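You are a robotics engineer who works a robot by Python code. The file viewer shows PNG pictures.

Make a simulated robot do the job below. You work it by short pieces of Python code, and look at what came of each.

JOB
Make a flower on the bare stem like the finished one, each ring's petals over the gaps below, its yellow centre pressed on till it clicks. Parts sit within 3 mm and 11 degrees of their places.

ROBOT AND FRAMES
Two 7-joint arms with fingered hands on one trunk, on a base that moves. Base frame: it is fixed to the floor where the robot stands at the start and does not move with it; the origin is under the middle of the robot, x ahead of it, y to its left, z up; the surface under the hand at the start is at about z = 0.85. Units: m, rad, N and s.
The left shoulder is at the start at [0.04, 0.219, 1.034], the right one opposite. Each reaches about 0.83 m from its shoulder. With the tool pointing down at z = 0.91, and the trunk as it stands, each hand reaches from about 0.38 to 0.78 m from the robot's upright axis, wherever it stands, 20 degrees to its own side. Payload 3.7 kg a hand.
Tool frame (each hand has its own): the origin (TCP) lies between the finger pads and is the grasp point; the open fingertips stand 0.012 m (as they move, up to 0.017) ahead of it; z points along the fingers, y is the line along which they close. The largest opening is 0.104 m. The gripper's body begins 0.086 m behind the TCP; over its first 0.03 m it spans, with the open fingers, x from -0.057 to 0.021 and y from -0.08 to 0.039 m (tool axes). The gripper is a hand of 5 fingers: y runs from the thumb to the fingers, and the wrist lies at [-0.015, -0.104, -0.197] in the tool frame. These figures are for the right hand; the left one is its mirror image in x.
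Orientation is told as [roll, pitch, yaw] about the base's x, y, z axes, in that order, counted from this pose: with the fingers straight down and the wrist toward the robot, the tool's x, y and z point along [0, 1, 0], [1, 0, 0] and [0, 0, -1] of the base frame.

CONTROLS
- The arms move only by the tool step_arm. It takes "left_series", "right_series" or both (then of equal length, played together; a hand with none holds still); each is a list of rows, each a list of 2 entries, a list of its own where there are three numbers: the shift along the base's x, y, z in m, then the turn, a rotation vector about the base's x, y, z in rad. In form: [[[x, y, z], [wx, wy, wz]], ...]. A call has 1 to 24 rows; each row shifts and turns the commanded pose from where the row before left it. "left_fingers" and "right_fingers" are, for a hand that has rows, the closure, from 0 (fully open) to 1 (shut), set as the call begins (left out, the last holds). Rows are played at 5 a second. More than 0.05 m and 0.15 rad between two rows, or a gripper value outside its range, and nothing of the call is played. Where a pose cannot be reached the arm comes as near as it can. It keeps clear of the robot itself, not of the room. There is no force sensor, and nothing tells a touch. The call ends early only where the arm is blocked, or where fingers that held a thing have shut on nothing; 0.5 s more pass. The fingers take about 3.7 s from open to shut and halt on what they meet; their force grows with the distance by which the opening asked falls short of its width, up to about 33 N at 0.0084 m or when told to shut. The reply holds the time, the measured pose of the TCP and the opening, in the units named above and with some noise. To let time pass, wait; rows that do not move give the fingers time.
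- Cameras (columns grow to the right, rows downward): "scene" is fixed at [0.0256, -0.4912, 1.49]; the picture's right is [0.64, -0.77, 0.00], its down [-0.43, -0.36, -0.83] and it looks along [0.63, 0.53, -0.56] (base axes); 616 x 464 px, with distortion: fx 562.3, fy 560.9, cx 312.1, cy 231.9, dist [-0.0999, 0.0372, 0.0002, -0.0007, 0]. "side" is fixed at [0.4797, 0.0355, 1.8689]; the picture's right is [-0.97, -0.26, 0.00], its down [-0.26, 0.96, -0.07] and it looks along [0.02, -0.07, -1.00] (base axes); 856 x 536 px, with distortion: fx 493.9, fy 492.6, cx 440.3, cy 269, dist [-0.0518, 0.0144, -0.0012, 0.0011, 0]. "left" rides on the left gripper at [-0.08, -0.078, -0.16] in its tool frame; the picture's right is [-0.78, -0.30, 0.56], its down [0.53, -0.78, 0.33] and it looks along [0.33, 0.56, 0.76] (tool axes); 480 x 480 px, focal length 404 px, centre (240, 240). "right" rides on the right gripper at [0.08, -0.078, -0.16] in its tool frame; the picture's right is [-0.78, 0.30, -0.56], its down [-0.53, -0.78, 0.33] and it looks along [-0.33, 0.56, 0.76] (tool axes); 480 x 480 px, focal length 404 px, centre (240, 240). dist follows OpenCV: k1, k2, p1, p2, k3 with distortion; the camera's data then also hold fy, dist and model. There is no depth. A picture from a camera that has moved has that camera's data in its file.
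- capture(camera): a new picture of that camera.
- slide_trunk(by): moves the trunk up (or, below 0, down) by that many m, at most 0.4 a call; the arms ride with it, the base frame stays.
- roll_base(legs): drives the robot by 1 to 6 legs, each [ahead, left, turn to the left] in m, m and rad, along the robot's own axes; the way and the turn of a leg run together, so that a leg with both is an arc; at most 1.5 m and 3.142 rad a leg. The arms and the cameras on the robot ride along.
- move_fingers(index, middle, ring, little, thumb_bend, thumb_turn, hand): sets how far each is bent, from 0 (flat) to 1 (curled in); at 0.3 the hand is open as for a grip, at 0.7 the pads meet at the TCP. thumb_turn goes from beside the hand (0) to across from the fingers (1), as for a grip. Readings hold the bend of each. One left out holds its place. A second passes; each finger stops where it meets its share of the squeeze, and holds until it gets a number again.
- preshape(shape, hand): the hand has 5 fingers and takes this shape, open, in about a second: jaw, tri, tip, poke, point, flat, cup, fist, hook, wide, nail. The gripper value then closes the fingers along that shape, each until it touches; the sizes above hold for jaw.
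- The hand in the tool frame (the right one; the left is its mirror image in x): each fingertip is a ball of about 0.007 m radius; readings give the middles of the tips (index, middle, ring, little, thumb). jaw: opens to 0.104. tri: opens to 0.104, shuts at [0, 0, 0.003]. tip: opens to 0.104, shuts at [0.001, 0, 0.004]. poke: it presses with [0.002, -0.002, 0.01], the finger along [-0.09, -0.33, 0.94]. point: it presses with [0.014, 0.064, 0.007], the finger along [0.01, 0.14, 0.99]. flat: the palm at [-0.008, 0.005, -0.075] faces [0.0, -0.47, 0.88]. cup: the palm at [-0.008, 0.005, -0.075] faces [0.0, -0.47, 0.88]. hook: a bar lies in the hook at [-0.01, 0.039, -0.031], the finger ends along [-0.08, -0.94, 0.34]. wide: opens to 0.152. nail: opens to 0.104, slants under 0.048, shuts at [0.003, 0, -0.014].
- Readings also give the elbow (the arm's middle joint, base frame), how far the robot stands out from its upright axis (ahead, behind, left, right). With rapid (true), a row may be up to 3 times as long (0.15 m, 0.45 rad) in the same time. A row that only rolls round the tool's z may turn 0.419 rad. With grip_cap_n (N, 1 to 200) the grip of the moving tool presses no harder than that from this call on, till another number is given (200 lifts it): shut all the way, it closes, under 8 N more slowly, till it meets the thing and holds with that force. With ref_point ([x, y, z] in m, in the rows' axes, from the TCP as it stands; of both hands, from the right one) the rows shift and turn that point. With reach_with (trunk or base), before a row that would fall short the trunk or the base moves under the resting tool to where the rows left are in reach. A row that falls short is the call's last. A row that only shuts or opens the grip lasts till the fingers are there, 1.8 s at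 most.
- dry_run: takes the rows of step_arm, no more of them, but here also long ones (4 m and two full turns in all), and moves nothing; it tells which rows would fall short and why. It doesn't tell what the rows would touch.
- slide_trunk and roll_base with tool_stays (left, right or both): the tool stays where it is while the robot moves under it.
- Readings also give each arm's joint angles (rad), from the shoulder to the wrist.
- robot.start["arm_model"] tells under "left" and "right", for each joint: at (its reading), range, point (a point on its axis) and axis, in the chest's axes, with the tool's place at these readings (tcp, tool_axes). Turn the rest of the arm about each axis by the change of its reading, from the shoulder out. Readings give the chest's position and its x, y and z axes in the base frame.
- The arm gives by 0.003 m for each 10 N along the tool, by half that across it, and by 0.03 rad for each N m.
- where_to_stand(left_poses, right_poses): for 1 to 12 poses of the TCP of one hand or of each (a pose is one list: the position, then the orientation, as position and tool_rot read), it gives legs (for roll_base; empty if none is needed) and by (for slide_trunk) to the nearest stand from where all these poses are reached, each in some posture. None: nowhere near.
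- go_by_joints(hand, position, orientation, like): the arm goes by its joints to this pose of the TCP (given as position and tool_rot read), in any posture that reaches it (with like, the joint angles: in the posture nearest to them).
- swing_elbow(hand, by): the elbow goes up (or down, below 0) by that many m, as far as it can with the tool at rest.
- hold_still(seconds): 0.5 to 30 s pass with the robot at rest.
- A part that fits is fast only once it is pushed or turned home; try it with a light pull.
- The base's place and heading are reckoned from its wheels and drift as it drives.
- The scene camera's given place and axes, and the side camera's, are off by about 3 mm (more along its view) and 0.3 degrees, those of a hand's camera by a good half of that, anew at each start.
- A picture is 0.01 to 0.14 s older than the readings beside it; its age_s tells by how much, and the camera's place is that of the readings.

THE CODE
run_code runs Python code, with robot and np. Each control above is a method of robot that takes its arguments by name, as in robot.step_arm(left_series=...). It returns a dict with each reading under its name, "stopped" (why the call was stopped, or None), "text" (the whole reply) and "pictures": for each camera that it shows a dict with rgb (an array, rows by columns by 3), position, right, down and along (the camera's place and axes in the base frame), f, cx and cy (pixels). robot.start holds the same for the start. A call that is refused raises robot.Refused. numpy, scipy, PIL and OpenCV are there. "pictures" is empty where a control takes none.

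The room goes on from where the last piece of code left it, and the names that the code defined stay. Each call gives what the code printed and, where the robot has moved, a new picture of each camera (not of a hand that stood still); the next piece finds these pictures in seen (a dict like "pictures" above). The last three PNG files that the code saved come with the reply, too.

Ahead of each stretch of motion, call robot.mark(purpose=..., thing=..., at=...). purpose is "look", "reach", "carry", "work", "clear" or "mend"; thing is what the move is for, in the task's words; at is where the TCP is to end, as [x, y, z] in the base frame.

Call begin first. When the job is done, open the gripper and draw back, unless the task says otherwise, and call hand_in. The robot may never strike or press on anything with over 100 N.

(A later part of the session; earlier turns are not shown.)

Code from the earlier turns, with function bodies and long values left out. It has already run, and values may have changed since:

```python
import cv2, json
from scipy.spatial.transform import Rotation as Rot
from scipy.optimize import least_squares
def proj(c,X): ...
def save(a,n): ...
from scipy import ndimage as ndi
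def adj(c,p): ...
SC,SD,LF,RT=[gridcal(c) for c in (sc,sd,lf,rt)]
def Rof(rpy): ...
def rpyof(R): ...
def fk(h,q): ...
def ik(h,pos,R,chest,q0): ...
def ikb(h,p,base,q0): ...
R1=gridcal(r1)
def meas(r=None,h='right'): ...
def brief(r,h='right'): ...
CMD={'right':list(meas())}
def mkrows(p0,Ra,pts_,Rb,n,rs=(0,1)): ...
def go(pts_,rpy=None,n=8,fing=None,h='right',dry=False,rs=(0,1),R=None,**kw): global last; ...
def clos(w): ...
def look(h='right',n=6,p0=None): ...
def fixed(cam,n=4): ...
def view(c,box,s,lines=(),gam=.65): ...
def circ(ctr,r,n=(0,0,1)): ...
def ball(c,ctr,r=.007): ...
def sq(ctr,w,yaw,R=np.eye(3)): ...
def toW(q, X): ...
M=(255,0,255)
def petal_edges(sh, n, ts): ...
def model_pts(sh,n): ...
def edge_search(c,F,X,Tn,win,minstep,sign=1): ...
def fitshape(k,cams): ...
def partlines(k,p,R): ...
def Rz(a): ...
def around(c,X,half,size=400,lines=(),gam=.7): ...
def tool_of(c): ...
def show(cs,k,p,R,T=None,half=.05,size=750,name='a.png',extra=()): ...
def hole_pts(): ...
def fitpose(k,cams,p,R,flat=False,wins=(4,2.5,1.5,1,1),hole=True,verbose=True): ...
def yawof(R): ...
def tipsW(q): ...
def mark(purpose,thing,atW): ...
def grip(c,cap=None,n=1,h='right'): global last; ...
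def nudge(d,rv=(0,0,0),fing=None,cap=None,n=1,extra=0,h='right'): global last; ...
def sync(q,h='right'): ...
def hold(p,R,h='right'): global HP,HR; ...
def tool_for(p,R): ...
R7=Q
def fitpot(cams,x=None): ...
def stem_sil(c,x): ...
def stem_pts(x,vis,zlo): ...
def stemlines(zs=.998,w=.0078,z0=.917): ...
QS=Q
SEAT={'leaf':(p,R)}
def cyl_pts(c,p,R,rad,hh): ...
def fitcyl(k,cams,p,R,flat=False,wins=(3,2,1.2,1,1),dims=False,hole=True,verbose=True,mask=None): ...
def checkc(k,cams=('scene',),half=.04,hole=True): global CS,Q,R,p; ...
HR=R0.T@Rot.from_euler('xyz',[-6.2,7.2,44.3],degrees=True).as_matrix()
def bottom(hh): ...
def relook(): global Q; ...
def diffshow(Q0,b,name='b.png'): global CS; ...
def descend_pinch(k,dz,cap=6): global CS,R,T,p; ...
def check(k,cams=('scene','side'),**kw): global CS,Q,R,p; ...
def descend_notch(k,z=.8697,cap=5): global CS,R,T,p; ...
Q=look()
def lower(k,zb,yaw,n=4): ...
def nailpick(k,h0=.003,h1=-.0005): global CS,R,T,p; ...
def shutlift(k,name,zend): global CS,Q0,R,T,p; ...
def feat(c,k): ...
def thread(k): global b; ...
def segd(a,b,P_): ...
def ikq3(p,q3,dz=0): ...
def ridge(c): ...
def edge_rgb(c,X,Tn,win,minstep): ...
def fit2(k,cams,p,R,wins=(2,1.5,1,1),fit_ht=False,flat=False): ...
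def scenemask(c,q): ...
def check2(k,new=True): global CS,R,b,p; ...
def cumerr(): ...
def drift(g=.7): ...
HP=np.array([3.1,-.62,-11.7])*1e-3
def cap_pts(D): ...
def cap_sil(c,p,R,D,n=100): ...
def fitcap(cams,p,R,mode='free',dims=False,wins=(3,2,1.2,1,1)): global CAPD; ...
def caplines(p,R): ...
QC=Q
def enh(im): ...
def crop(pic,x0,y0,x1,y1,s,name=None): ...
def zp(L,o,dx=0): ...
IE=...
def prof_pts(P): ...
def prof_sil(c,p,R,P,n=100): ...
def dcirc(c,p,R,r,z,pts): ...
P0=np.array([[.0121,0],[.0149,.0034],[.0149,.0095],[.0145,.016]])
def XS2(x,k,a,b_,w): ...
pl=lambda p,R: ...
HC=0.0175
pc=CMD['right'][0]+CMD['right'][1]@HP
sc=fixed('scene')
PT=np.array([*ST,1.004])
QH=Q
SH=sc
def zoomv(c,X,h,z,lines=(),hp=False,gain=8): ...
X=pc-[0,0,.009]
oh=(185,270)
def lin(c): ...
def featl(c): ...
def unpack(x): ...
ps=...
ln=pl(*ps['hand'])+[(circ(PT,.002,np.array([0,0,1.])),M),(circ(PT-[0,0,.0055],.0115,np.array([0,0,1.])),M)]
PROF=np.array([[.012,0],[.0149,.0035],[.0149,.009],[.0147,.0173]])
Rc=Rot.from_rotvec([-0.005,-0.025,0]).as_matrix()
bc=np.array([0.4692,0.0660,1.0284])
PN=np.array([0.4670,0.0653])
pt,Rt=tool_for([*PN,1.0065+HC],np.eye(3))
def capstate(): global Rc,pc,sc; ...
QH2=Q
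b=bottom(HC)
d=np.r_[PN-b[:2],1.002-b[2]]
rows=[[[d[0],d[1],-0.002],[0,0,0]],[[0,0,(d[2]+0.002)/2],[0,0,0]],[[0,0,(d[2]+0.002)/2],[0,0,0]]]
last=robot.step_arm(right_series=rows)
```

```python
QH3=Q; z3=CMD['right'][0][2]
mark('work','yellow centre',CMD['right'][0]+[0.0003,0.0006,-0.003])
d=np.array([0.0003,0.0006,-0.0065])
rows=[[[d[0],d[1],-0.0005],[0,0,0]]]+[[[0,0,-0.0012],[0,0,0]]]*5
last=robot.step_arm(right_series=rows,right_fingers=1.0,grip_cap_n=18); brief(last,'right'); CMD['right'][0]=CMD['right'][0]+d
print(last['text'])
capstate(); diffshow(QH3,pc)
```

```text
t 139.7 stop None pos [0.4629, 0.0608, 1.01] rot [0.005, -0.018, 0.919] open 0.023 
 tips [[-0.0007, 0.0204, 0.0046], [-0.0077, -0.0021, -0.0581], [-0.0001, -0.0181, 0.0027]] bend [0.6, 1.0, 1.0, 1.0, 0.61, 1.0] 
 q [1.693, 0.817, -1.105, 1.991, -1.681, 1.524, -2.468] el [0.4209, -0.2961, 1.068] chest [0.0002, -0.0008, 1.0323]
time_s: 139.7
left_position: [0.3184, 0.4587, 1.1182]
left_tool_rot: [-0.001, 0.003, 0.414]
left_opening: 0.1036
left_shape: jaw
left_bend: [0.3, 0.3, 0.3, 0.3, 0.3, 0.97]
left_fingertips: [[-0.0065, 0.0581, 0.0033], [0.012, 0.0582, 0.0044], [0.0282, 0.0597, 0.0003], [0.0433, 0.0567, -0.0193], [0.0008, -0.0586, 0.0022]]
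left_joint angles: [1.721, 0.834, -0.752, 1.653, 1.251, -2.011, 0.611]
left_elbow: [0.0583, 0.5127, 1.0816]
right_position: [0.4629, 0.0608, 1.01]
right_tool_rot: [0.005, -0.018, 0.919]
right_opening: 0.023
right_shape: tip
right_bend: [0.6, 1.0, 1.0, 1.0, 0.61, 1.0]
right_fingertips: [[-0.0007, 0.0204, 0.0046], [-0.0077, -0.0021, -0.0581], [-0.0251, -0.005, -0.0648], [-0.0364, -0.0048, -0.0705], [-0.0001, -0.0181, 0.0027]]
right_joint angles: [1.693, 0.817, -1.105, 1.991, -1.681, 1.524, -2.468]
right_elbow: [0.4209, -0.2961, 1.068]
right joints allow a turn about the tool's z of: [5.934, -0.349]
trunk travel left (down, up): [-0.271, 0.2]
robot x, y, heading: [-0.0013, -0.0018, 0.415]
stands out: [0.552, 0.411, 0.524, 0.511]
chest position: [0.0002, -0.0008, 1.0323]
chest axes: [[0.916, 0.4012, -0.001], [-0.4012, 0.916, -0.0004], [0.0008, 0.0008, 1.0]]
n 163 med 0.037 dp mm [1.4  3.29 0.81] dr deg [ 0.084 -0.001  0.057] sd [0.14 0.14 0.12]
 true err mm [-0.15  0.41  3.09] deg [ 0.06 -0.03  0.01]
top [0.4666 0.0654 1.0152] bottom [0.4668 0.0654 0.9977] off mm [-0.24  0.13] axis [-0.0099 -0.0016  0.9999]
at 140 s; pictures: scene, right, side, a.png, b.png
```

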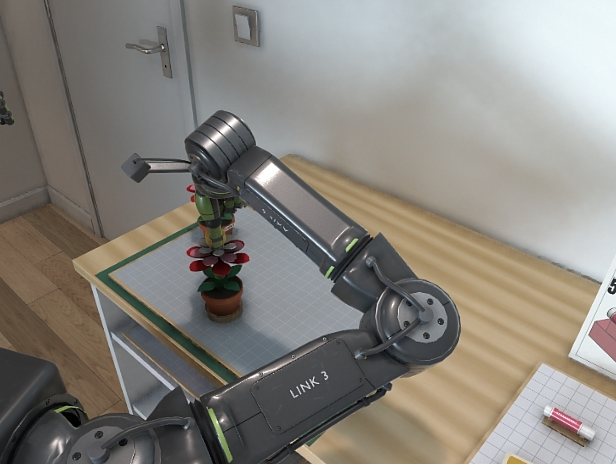

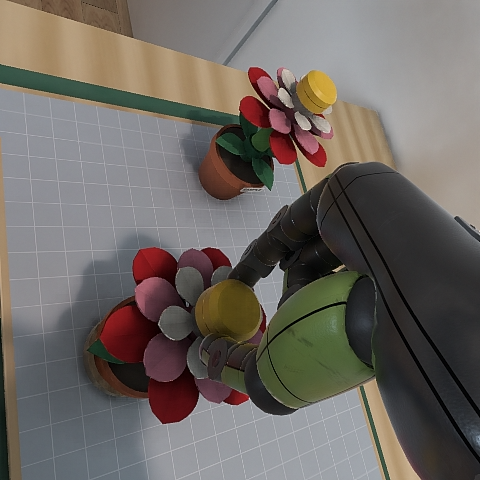

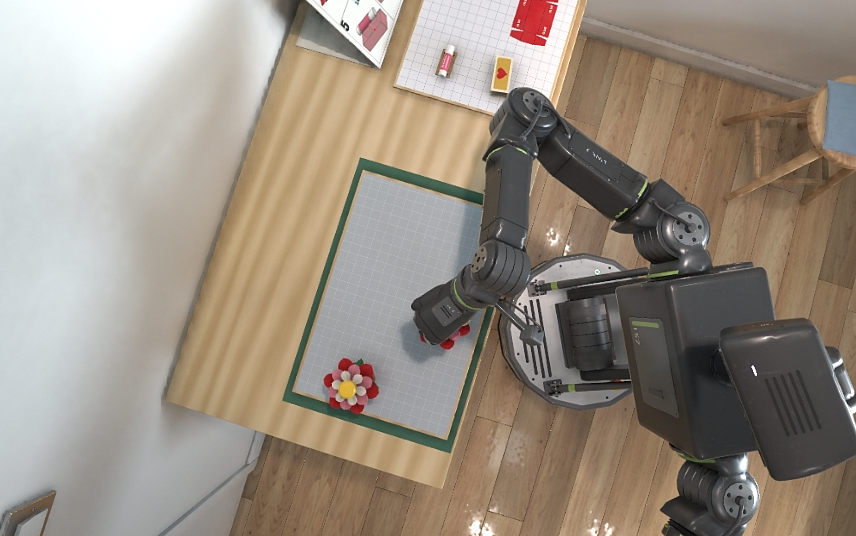

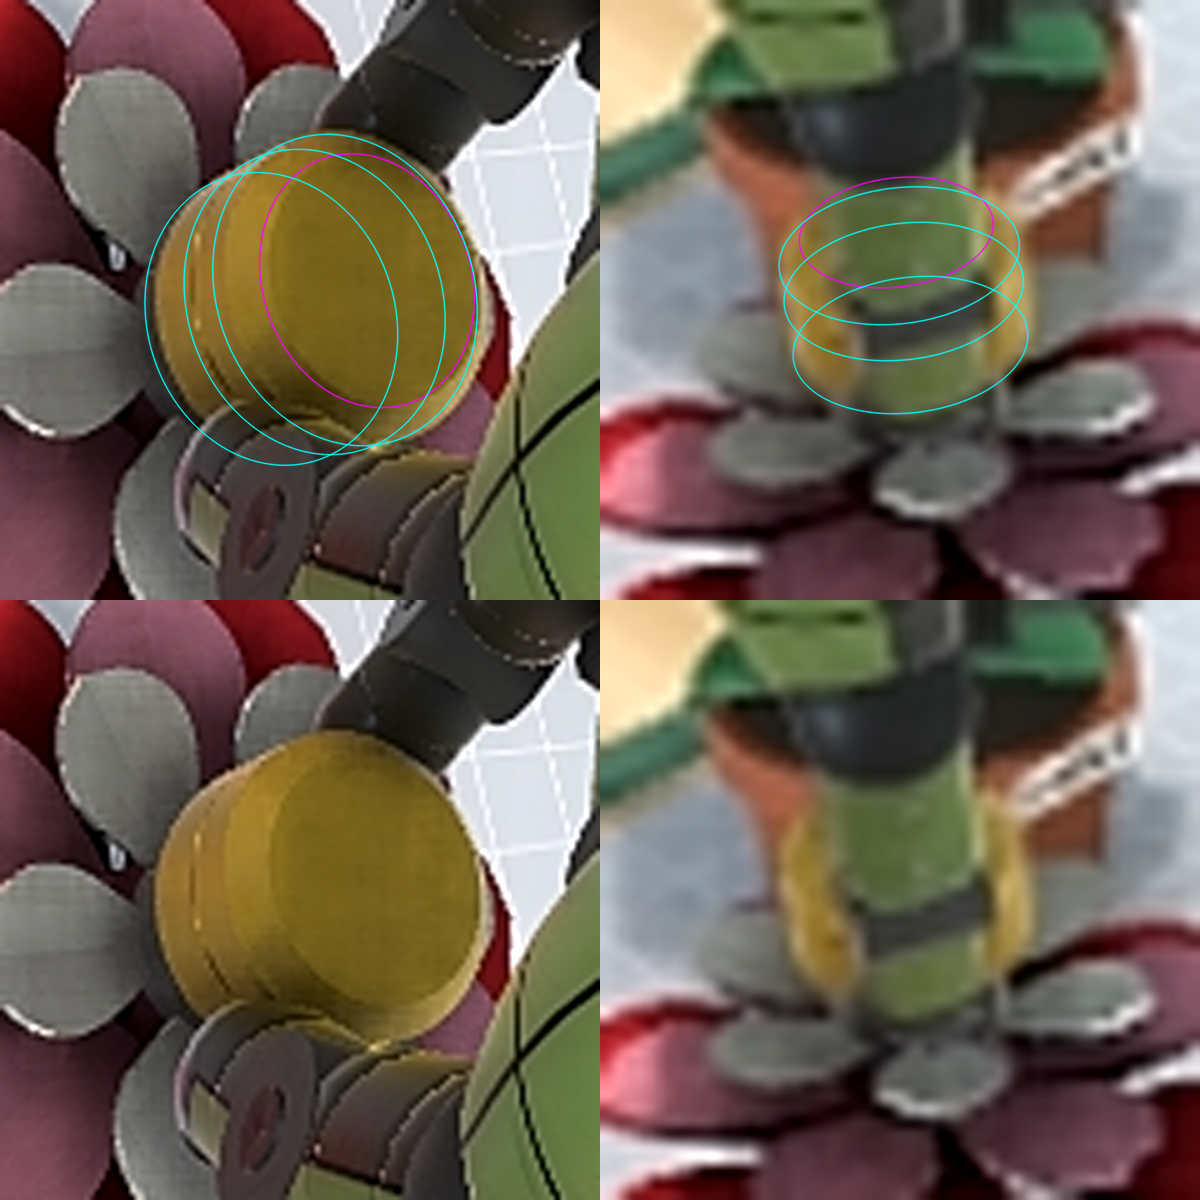

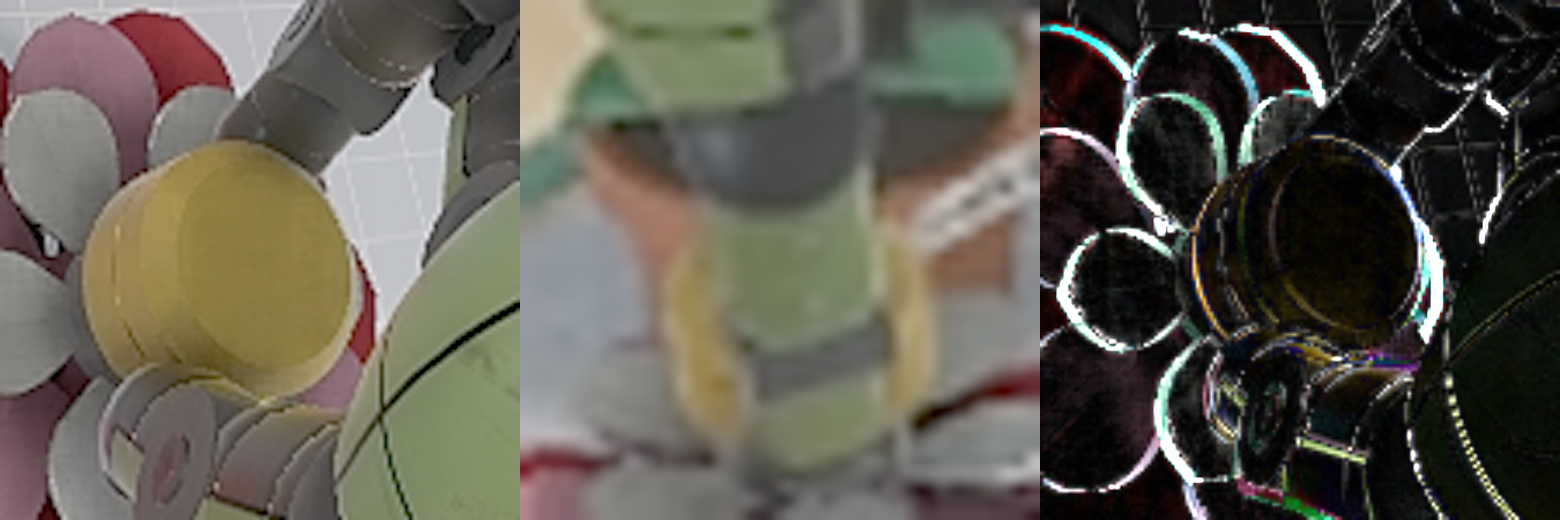

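```python
def fitprof(cams,p,R,pri,fe=None):
    fe=fe or (lambda c:feat(c,'cap')/(c['rgb'][...,0]+25)*100); Fs=[fe(c) for c in cams]; x=np.zeros(5); pri=np.array(pri); X0=prof_pts(PROF)
    pose=lambda x:(p+x[:3],Rot.from_rotvec([x[3],x[4],0]).as_matrix()@R)
    def XS(x,a,b_,w):
        pp,RR=pose(x); X=X0@RR.T+pp; return X[a]*(1-w)+X[b_]*w,X[b_]-X[a]
    for win in (3,2,1.2,1,1):
        o=[]
        for c,F in zip(cams,Fs):
            sl=prof_sil(c,*pose(x),PROF); s_=c['f']/np.linalg.norm(p-c['position'])*1e-3
            o.append((c,sl,*edge_search(c,F,*XS(x,*sl),max(1,win*min(s_,1.5)),8)))
        s=least_squares(lambda x:np.r_[np.concatenate([((proj(c,XS(x,*sl)[0])-e)*nr).sum(1)[ok] for c,sl,e,nr,ok in o])/(.25*win),x/pri],x,loss='soft_l1',x_scale=np.minimum(pri,.05)); x=s.x
    pp,RR=pose(x); print(' top',(pp*1e3).round(2),'axis',RR[:,2],'med',(np.median(abs(s.fun))*.25).round(2)); return pp,RR
QH4=Q
for c in (QH3,QH4):
    for fe in (None,featl):
        fitprof([c],np.array([*PN,1.017]),np.eye(3),[1e-7,.002,.005,1e-6,1e-6],fe)
        fitprof([c],np.array([0.5962,0.2191,1.016]),np.eye(3),[1e-7,.0003,.005,1e-6,1e-6],fe)
```

```text
top [ 467.     64.5  1017.82] axis [ 0. -0.  1.] med 0.33
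 top [ 596.2   219.3  1016.02] axis [-0. -0.  1.] med 0.13
 top [ 467.     64.29 1018.85] axis [ 0. -0.  1.] med 0.29
 top [ 596.2   219.17 1016.47] axis [0. 0. 1.] med 0.41
 top [ 467.     65.59 1015.73] axis [ 0. -0.  1.] med 0.22
 top [ 596.2   219.25 1016.03] axis [0. 0. 1.] med 0.1
 top [ 467.     65.35 1016.8 ] axis [ 0. -0.  1.] med 0.17
 top [ 596.2   219.16 1016.46] axis [0. 0. 1.] med 0.41
at 140 s; pictures: none, as the robot has not moved
```

```python
z4=CMD['right'][0][2]
nudge(np.array([0,0,-0.0025]),n=2)
capstate(); QH5=Q
for fe in (None,featl): fitprof([Q],np.array([*PN,1.016]),np.eye(3),[1e-7,.002,.005,1e-6,1e-6],fe)
print(z3,z4,CMD['right'][0][2]); diffshow(QH4,pc)
```

```text
t 140.3 stop None pos [0.4629, 0.061, 1.0095] rot [0.004, -0.019, 0.917] open 0.0231 
 tips [[-0.0007, 0.0204, 0.0046], [-0.0077, -0.0021, -0.0581], [-0.0006, -0.0185, 0.0016]] bend [0.6, 1.0, 1.0, 1.0, 0.62, 1.0] 
 q [1.689, 0.817, -1.105, 1.991, -1.684, 1.52, -2.468] el [0.4209, -0.2961, 1.068] chest [-0.0002, 0.0005, 1.0331]
n 161 med 0.032 dp mm [0.94 4.07 0.42] dr deg [ 0.024 -0.005  0.031] sd [0.14 0.15 0.12]
 true err mm [0.11 0.28 2.02] deg [ 0.1  -0.09 -0.03]
top [0.4667 0.0657 1.0148] bottom [0.4669 0.0657 0.9973] off mm [-0.11  0.44] axis [-0.0116 -0.0033  0.9999]
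 top [ 467.     65.85 1015.95] axis [ 0. -0.  1.] med 0.23
 top [ 467.     65.57 1016.94] axis [ 0. -0.  1.] med 0.15
1.0139720419926939 1.0105606612510756 1.0100792259805669
at 140 s; pictures: scene, side, a.png, b.png
```

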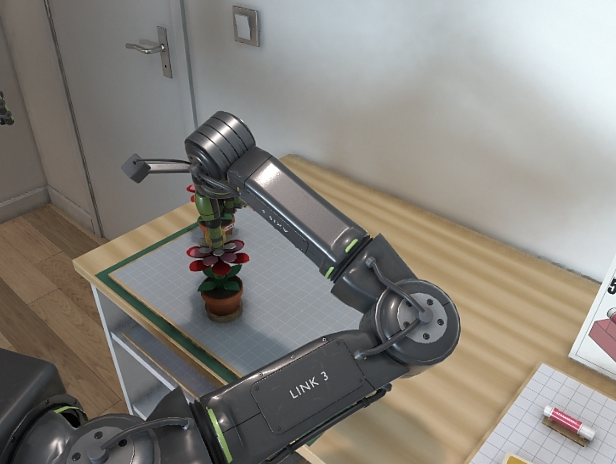

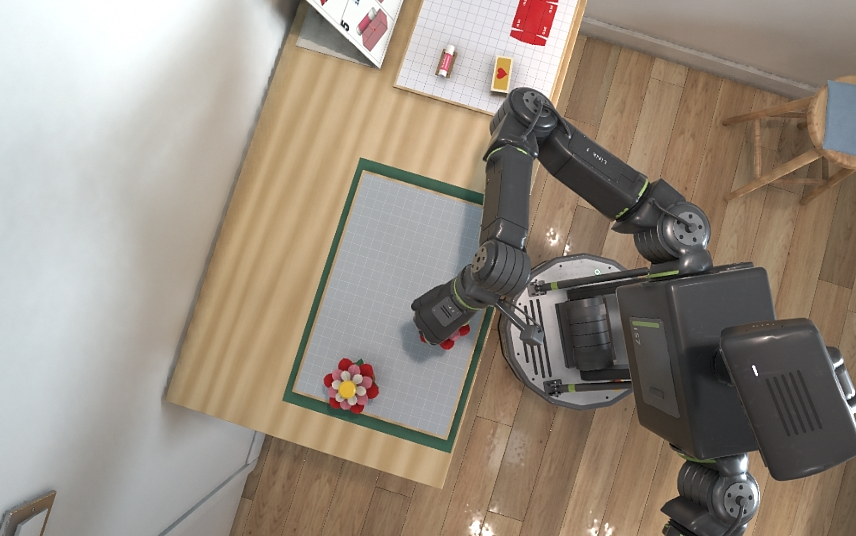

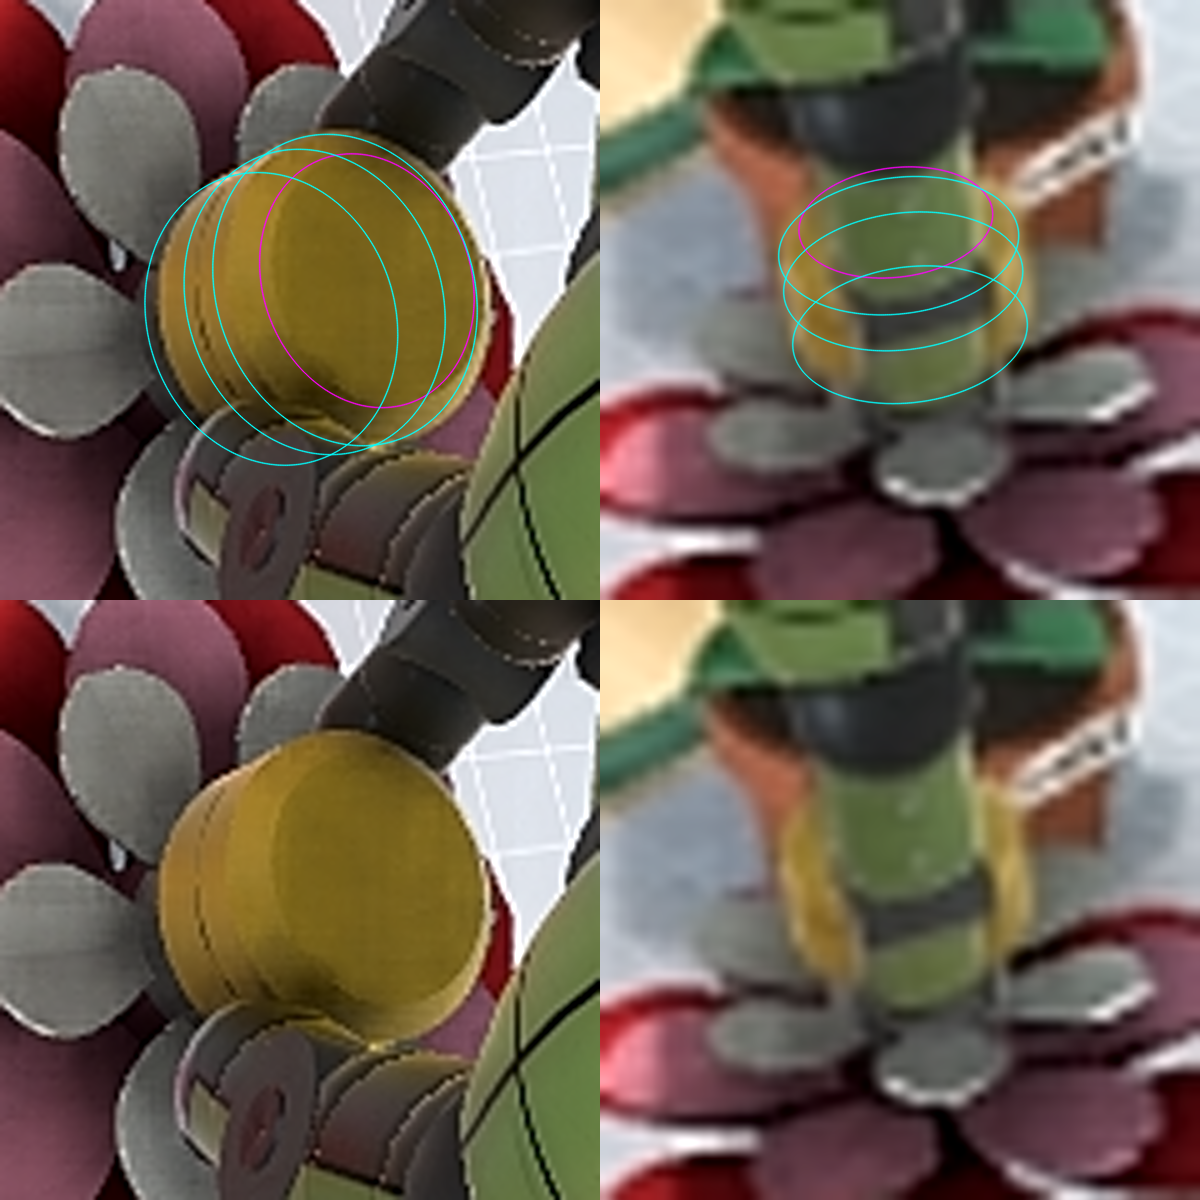

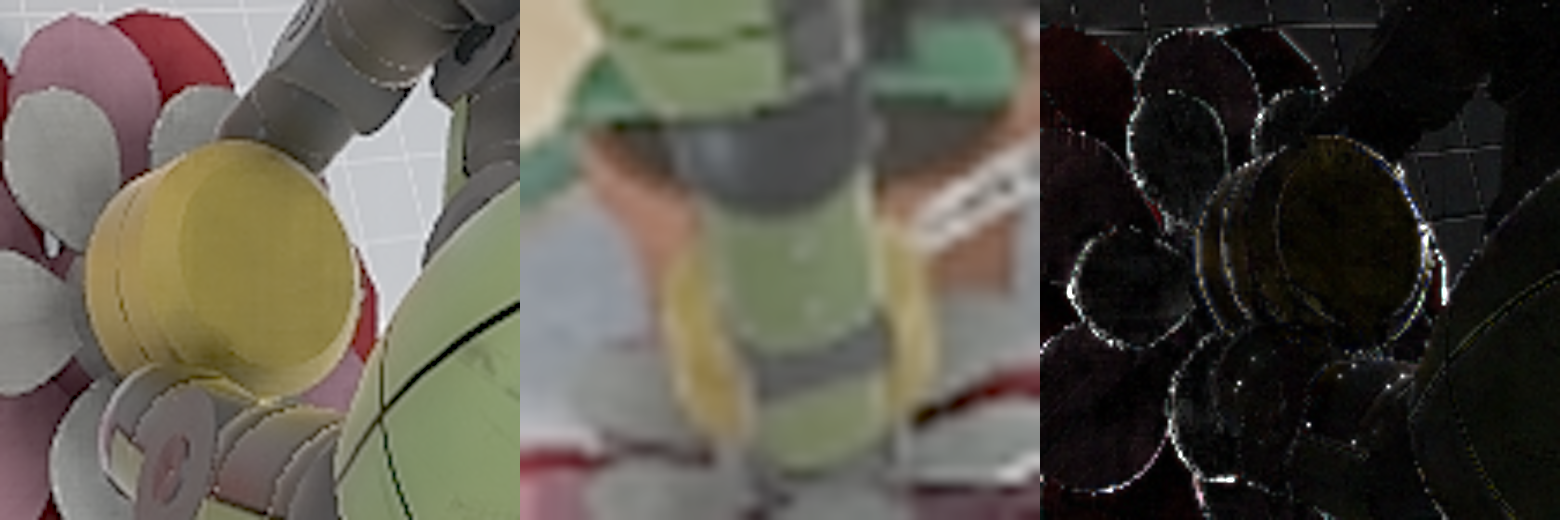

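```python
z5=CMD['right'][0][2]
mark('work','yellow centre',CMD['right'][0]+[0,0,0.001])
nudge(np.array([0,0,0.0073]),n=4)
capstate(); QH6=Q
for fe in (None,featl): fitprof([Q],np.array([*PN,1.016]),np.eye(3),[1e-7,.002,.005,1e-6,1e-6],fe)
print(z3,z4,z5,CMD['right'][0][2]); diffshow(QH5,pc)
```

```text
t 141.5 stop None pos [0.4649, 0.0621, 1.0116] rot [0.013, -0.013, 0.917] open 0.0231 
 tips [[-0.0007, 0.0204, 0.0046], [-0.0077, -0.0021, -0.0581], [-0.0001, -0.0178, 0.0025]] bend [0.6, 1.0, 1.0, 1.0, 0.61, 1.0] 
 q [1.705, 0.822, -1.122, 1.986, -1.669, 1.51, -2.468] el [0.4227, -0.2956, 1.0749] chest [0.001, 0.0004, 1.0351]
n 160 med 0.039 dp mm [ 1.09  2.8  -0.49] dr deg [ 0.042 -0.11   0.044] sd [0.15 0.15 0.13]
 true err mm [ 0.2   0.2  -5.99] deg [-0.01  0.55  0.06]
top [0.4669 0.0659 1.0161] bottom [0.467  0.0659 0.9986] off mm [-0.04  0.63] axis [-0.0019 -0.003   1.    ]
 top [ 467.     65.96 1016.25] axis [ 0. -0.  1.] med 0.37
 top [ 467.     65.81 1017.27] axis [ 0. -0.  1.] med 0.18
1.0139720419926939 1.0105606612510756 1.0100792259805669 1.0113896090324759
at 141 s; pictures: scene, side, a.png, b.png
```

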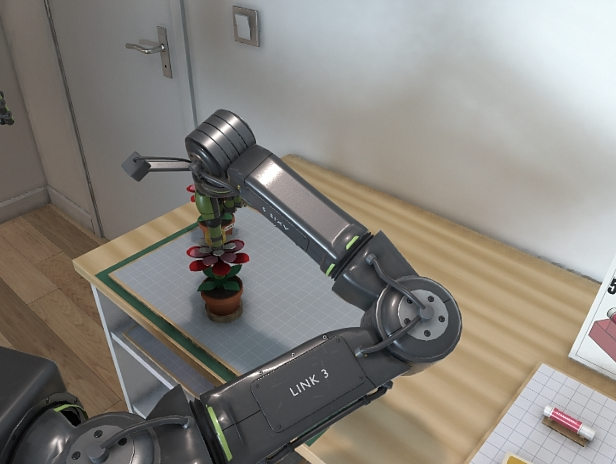

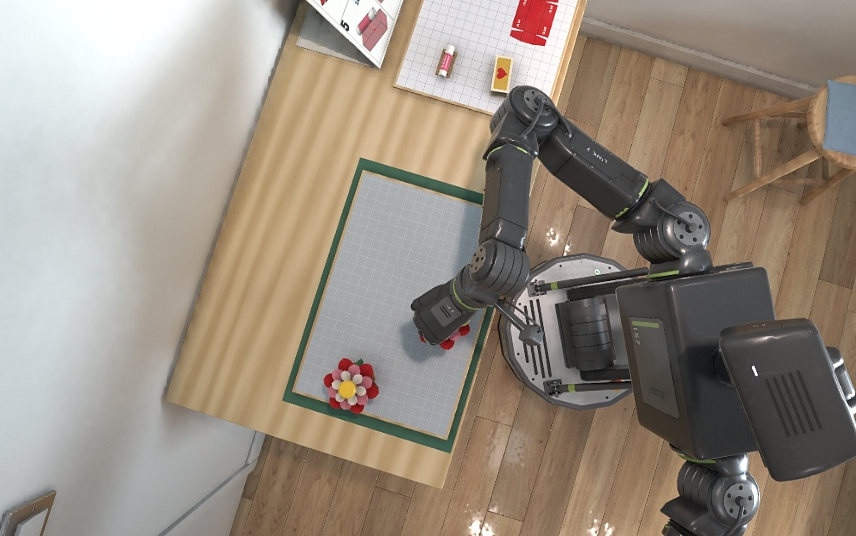

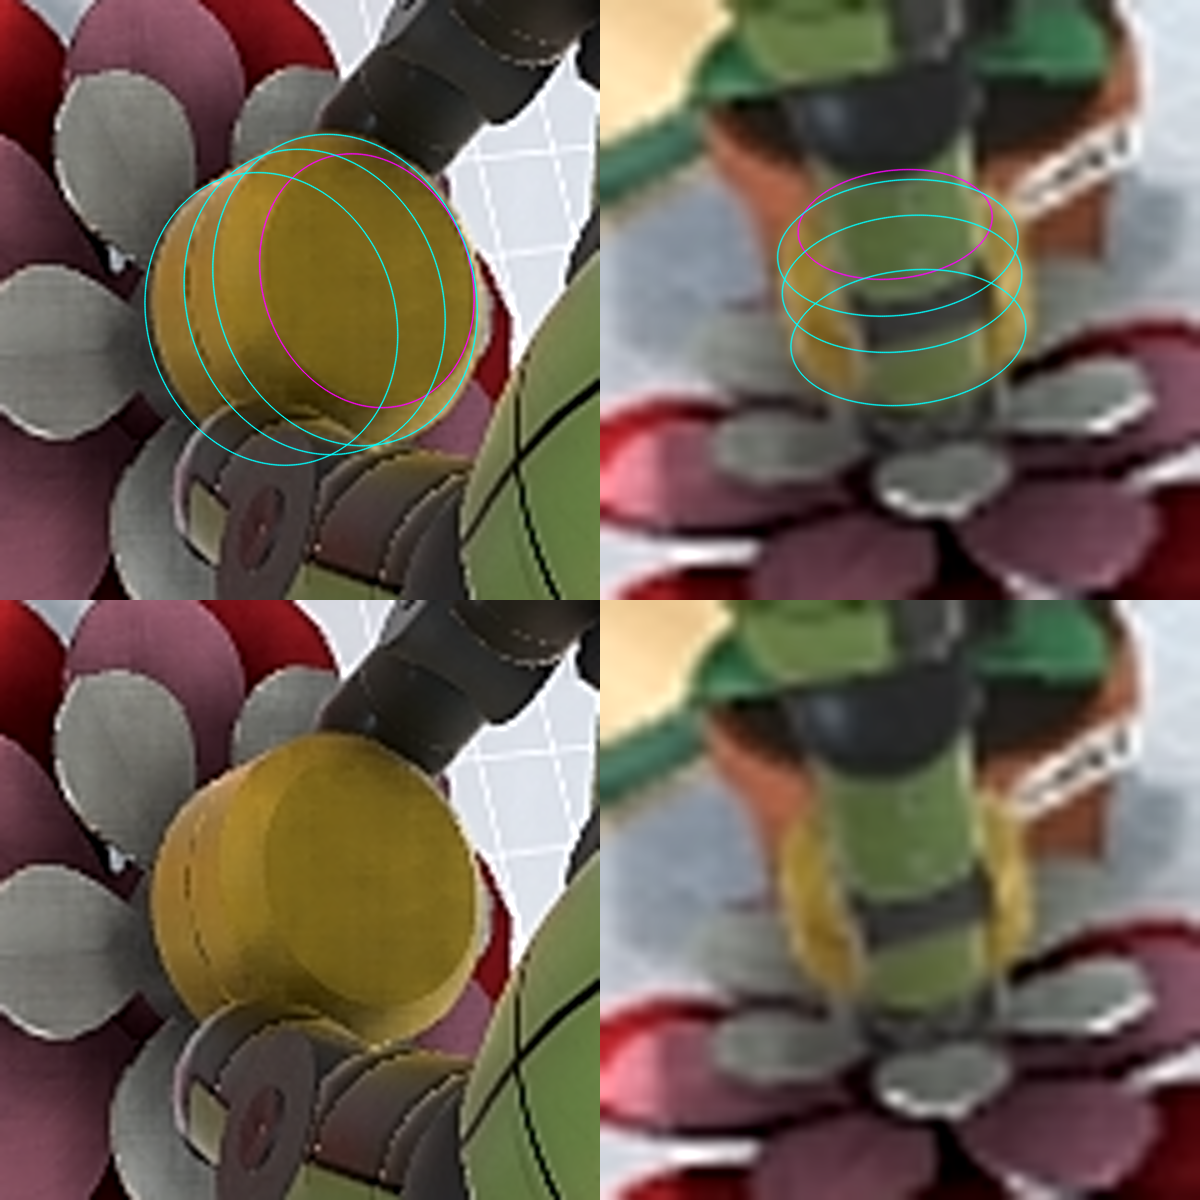

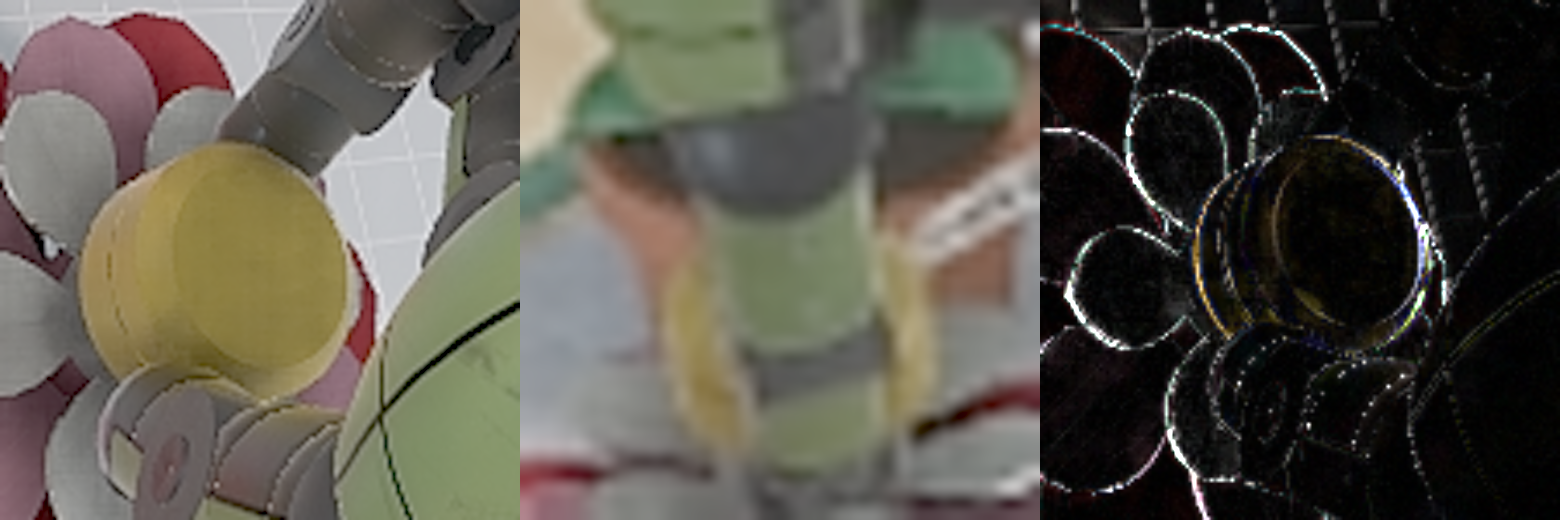

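```python
z6=CMD['right'][0][2]
nudge(np.array([0,0,0.0018]),n=2)
capstate(); QH7=Q
for fe in (None,featl): fitprof([Q],np.array([*PN,1.016]),np.eye(3),[1e-7,.002,.005,1e-6,1e-6],fe)
print(z3,z4,z5,z6,CMD['right'][0][2], cumerr()); diffshow(QH6,pc)
```

```text
t 142.1 stop None pos [0.4624, 0.063, 1.0134] rot [0.008, -0.01, 0.918] open 0.023 
 tips [[-0.0007, 0.0204, 0.0046], [-0.0077, -0.0021, -0.0581], [-0.0001, -0.0178, 0.0025]] bend [0.6, 1.0, 1.0, 1.0, 0.61, 1.0] 
 q [1.71, 0.819, -1.121, 1.986, -1.665, 1.518, -2.464] el [0.4211, -0.2941, 1.0752] chest [0.0012, 0.0004, 1.0351]
n 160 med 0.04 dp mm [1.95 0.95 0.58] dr deg [ 0.087 -0.056  0.031] sd [0.15 0.15 0.13]
 true err mm [-1.18 -0.02  0.22] deg [-0.16 -0.06  0.  ]
top [0.4657 0.0659 1.0181] bottom [0.4658 0.0659 1.0006] off mm [-1.2   0.57] axis [-0.0029 -0.0002  1.    ]
 top [ 467.     66.37 1016.22] axis [ 0. -0.  1.] med 0.3
 top [ 467.     66.1  1017.37] axis [ 0. -0.  1.] med 0.38
1.0139720419926939 1.0105606612510756 1.0100792259805669 1.0113896090324759 1.0134141349867918 [-0.0011 -0.0016 -0.0025]
at 142 s; pictures: scene, side, a.png, b.png
```

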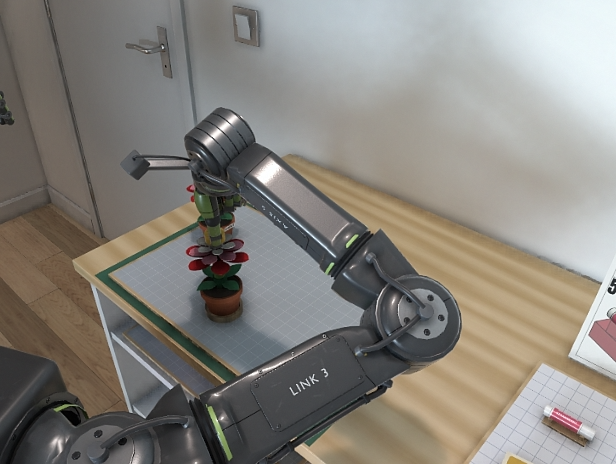

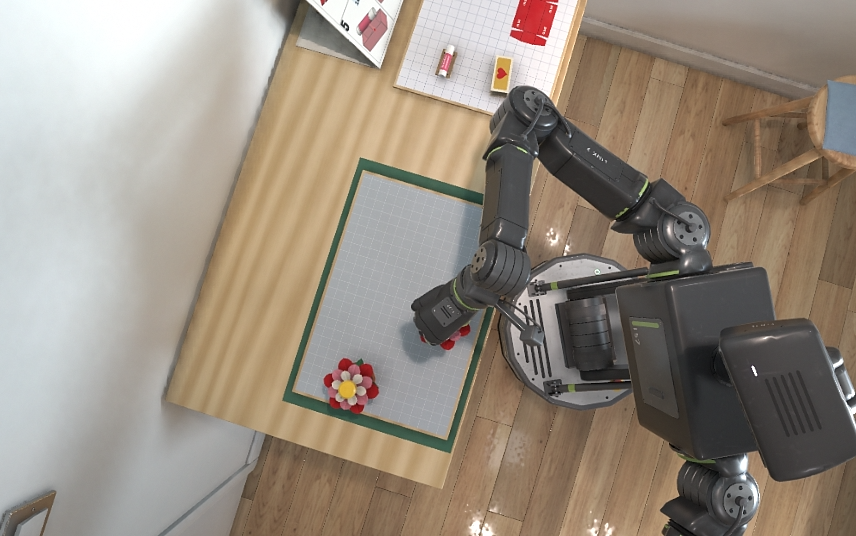

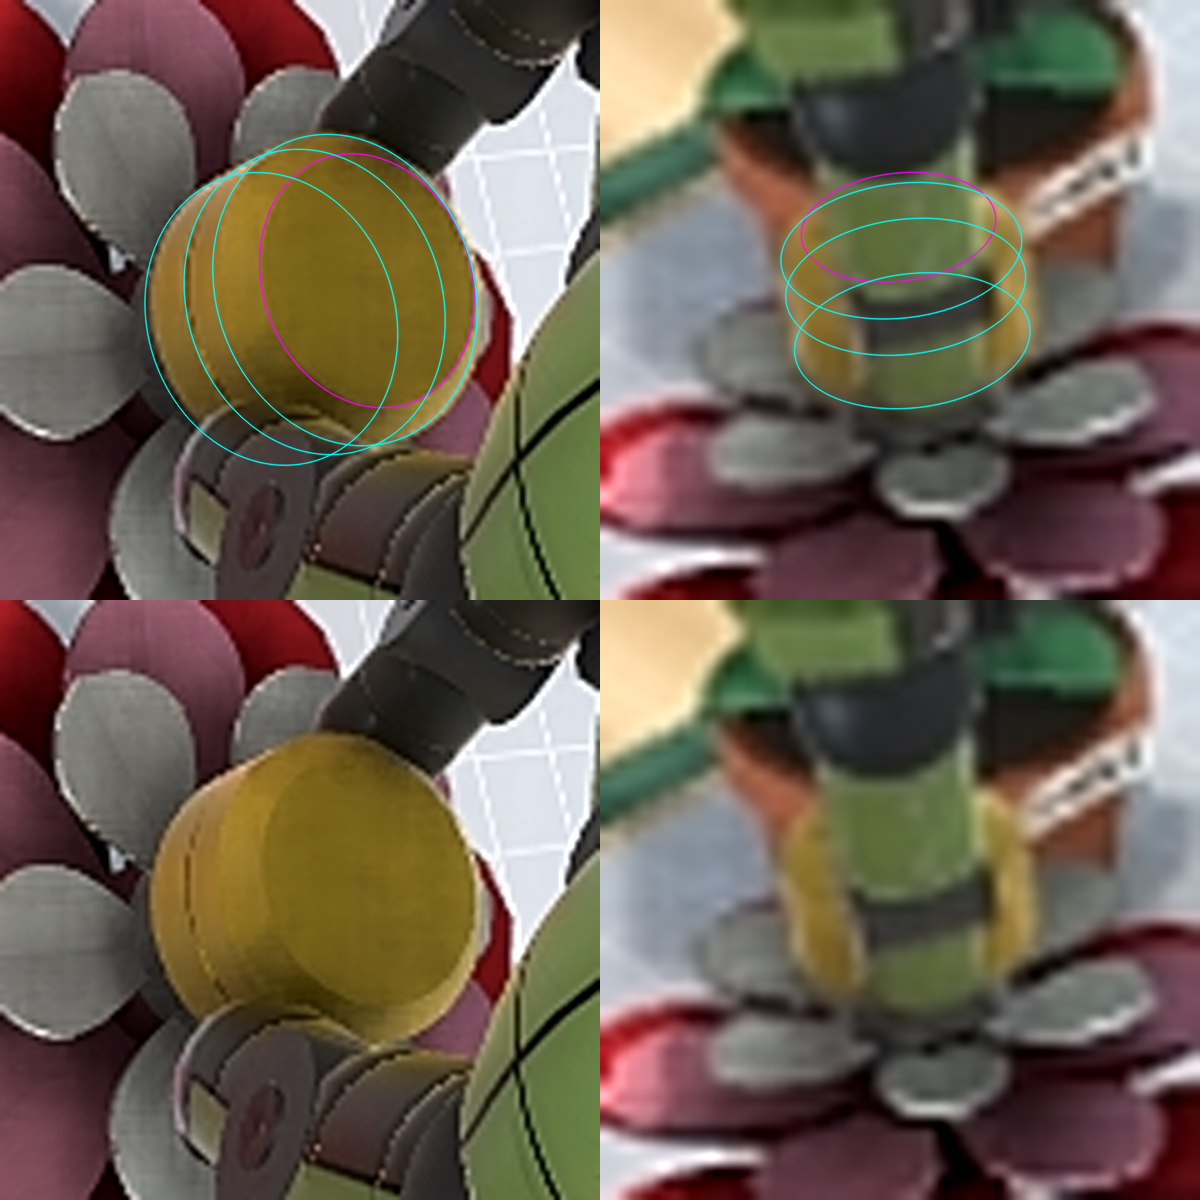

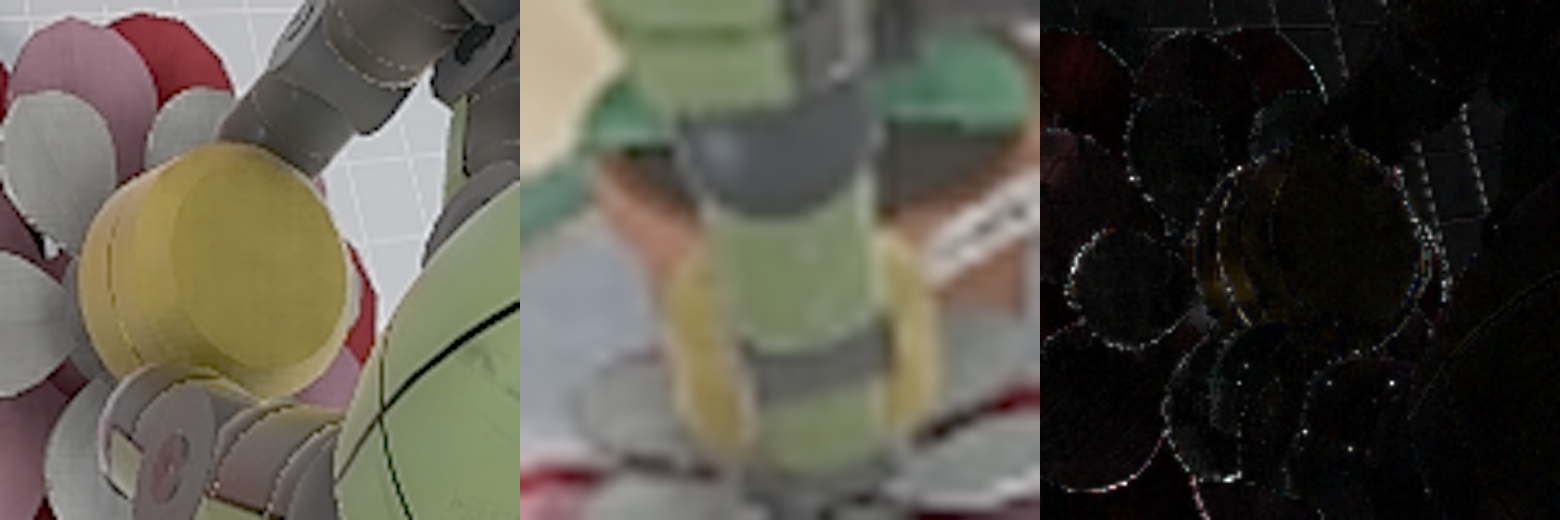

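```python
S7=sc
def shift(A,B,X,h=(10,10)):
    u,v=proj(A,X).astype(int); g=lambda c:(c['rgb']@np.array([.3,.59,.11])).astype(np.float32)
    a=ndi.gaussian_filter(g(A),.7); b=ndi.gaussian_filter(g(B),.7); yy,xx=np.mgrid[v-h[1]:v+h[1],u-h[0]:u+h[0]]
    s=least_squares(lambda x:(ndi.map_coordinates(b,[yy+x[1],xx+x[0]],order=3)*(1+x[2])+x[3]-a[yy,xx]).ravel(),np.zeros(4),loss='soft_l1',f_scale=3,diff_step=None); return s.x[:2].round(2)
for nm,X,h in [('pot',[*PN,0.885],(24,12)),('saucer',[PN[0]-.02,PN[1]-.025,0.860],(20,5)),('red L',[PN[0]-.03,PN[1]+.025,0.972],(9,9)),('red R',[PN[0]+.03,PN[1]-.03,0.972],(9,9)),('leaf',[*PN,0.93],(20,6)),('mat corner',[0.38,-0.18,0.858],(20,20))]:
    print(nm,shift(SH,S7,np.array(X),h))
X=np.array([*PN,0.935])
save(np.hstack([zoomv(SH,X,60,5),zoomv(S7,X,60,5),zoomv(dict(S7,rgb=np.clip(128+3*(S7['rgb']-SH['rgb']),0,255)),X,60,5)]),'a.png')
save(np.hstack([cv2.resize(np.clip(128+3*(a['rgb']-b_['rgb']),0,255),(800,800)) for a,b_ in ((QH6,QH5),(QH7,QH6))]),'b.png')
```

```text
pot [-0.07 -0.36]
saucer [ 0.01 -0.09]
red L [-0.51 -0.77]
red R [-0.69 -0.95]
leaf [-0.38 -0.87]
mat corner [0.09 0.48]
at 142 s; pictures: a.png, b.png
```

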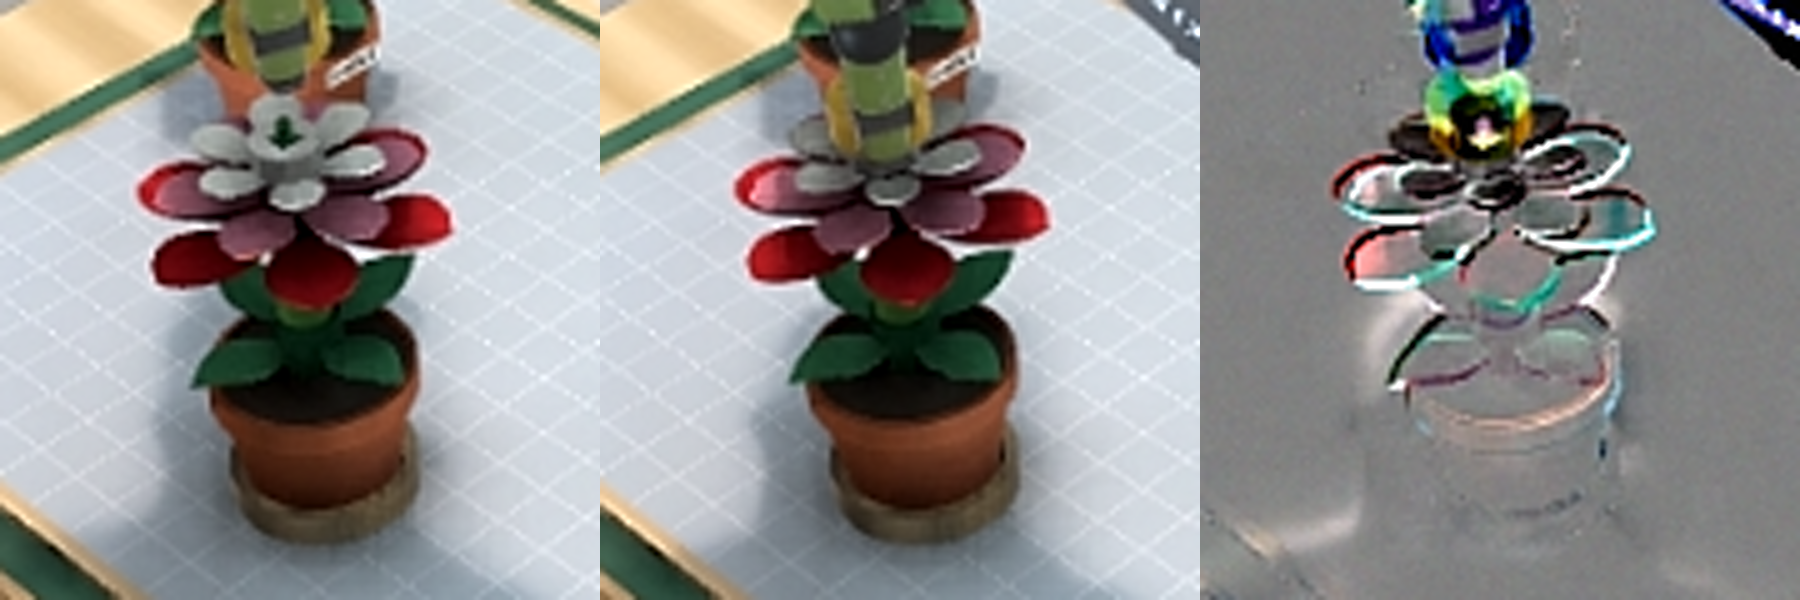

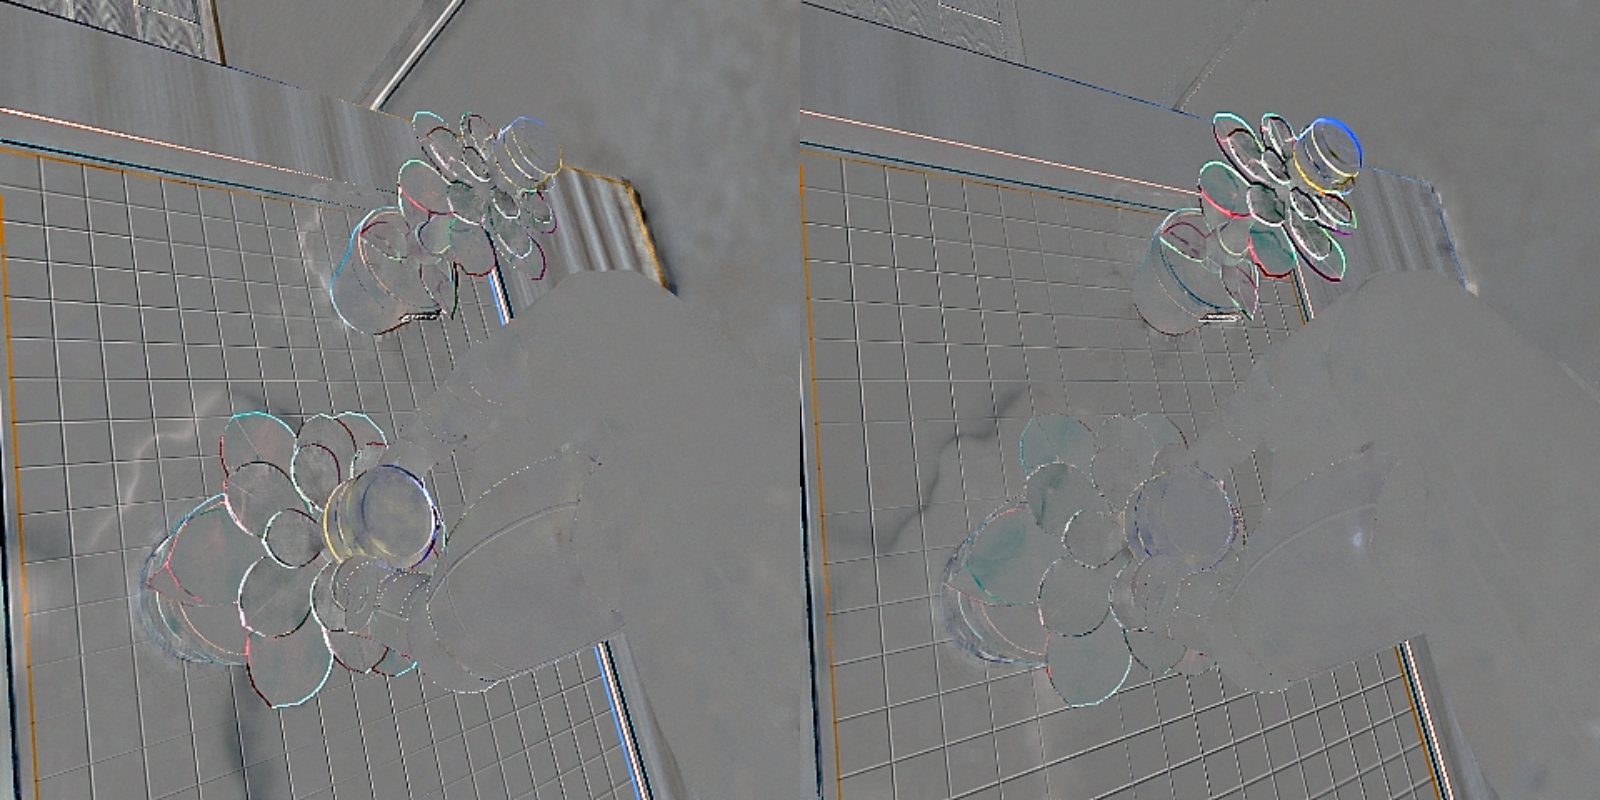

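```python
d=np.array([0.0008,-0.0003,-0.003])
mark('work','yellow centre',CMD['right'][0]+[0.0008,-0.0003,-0.0024])
nudge(d,n=2)
capstate(); S8=sc
for nm,X,h in [('pot',[*PN,0.885],(24,12)),('red L',[PN[0]-.03,PN[1]+.025,0.972],(9,9)),('red R',[PN[0]+.03,PN[1]-.03,0.972],(9,9)),('leaf',[*PN,0.93],(20,6))]:
    print(nm,shift(SH,S8,np.array(X),h))
print(CMD['right'][0], clos(0.06), clos(0.05))
p0=CMD['right'][0]
wayc=[p0+[0,-0.002,0.035],np.array([0.47,-0.02,1.085]),np.array([0.48,-0.12,1.10])]
go(wayc,rpy=[0,0,0.7],n=10,dry=True,rs=(.25,1))
```

```text
t 142.8 stop None pos [0.4648, 0.0607, 1.0114] rot [0.01, -0.01, 0.918] open 0.023 
 tips [[-0.0007, 0.0204, 0.0046], [-0.0077, -0.0021, -0.0581], [-0.0001, -0.0178, 0.0025]] bend [0.6, 1.0, 1.0, 1.0, 0.61, 1.0] 
 q [1.705, 0.822, -1.122, 1.988, -1.669, 1.513, -2.466] el [0.4192, -0.2991, 1.0768] chest [0.0012, 0.0004, 1.0351]
n 163 med 0.034 dp mm [ 0.73  2.62 -0.08] dr deg [-0.027  0.001  0.005] sd [0.14 0.14 0.12]
 true err mm [ 0.06 -0.01  1.06] deg [ 0.03  0.01 -0.  ]
top [0.4666 0.0656 1.0161] bottom [0.4667 0.0656 0.9986] off mm [-0.34  0.27] axis [-0.0028 -0.0008  1.    ]
pot [-0.05 -0.21]
red L [ 0.02 -0.77]
red R [-0.02 -0.23]
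leaf [-0.19 -0.4 ]
[0.4655 0.0641 1.0115] 0.423076923076923 0.5192307692307692
every row is in reach
right fingertips at the last pose, as now bent (base frame): [[0.495, -0.109, 1.096], [0.483, -0.129, 1.158], [0.491, -0.144, 1.165], [0.499, -0.153, 1.17], [0.465, -0.134, 1.097]] 0.03723010713447618 0.03987239628252722
at 143 s; pictures: scene, side, a.png
```

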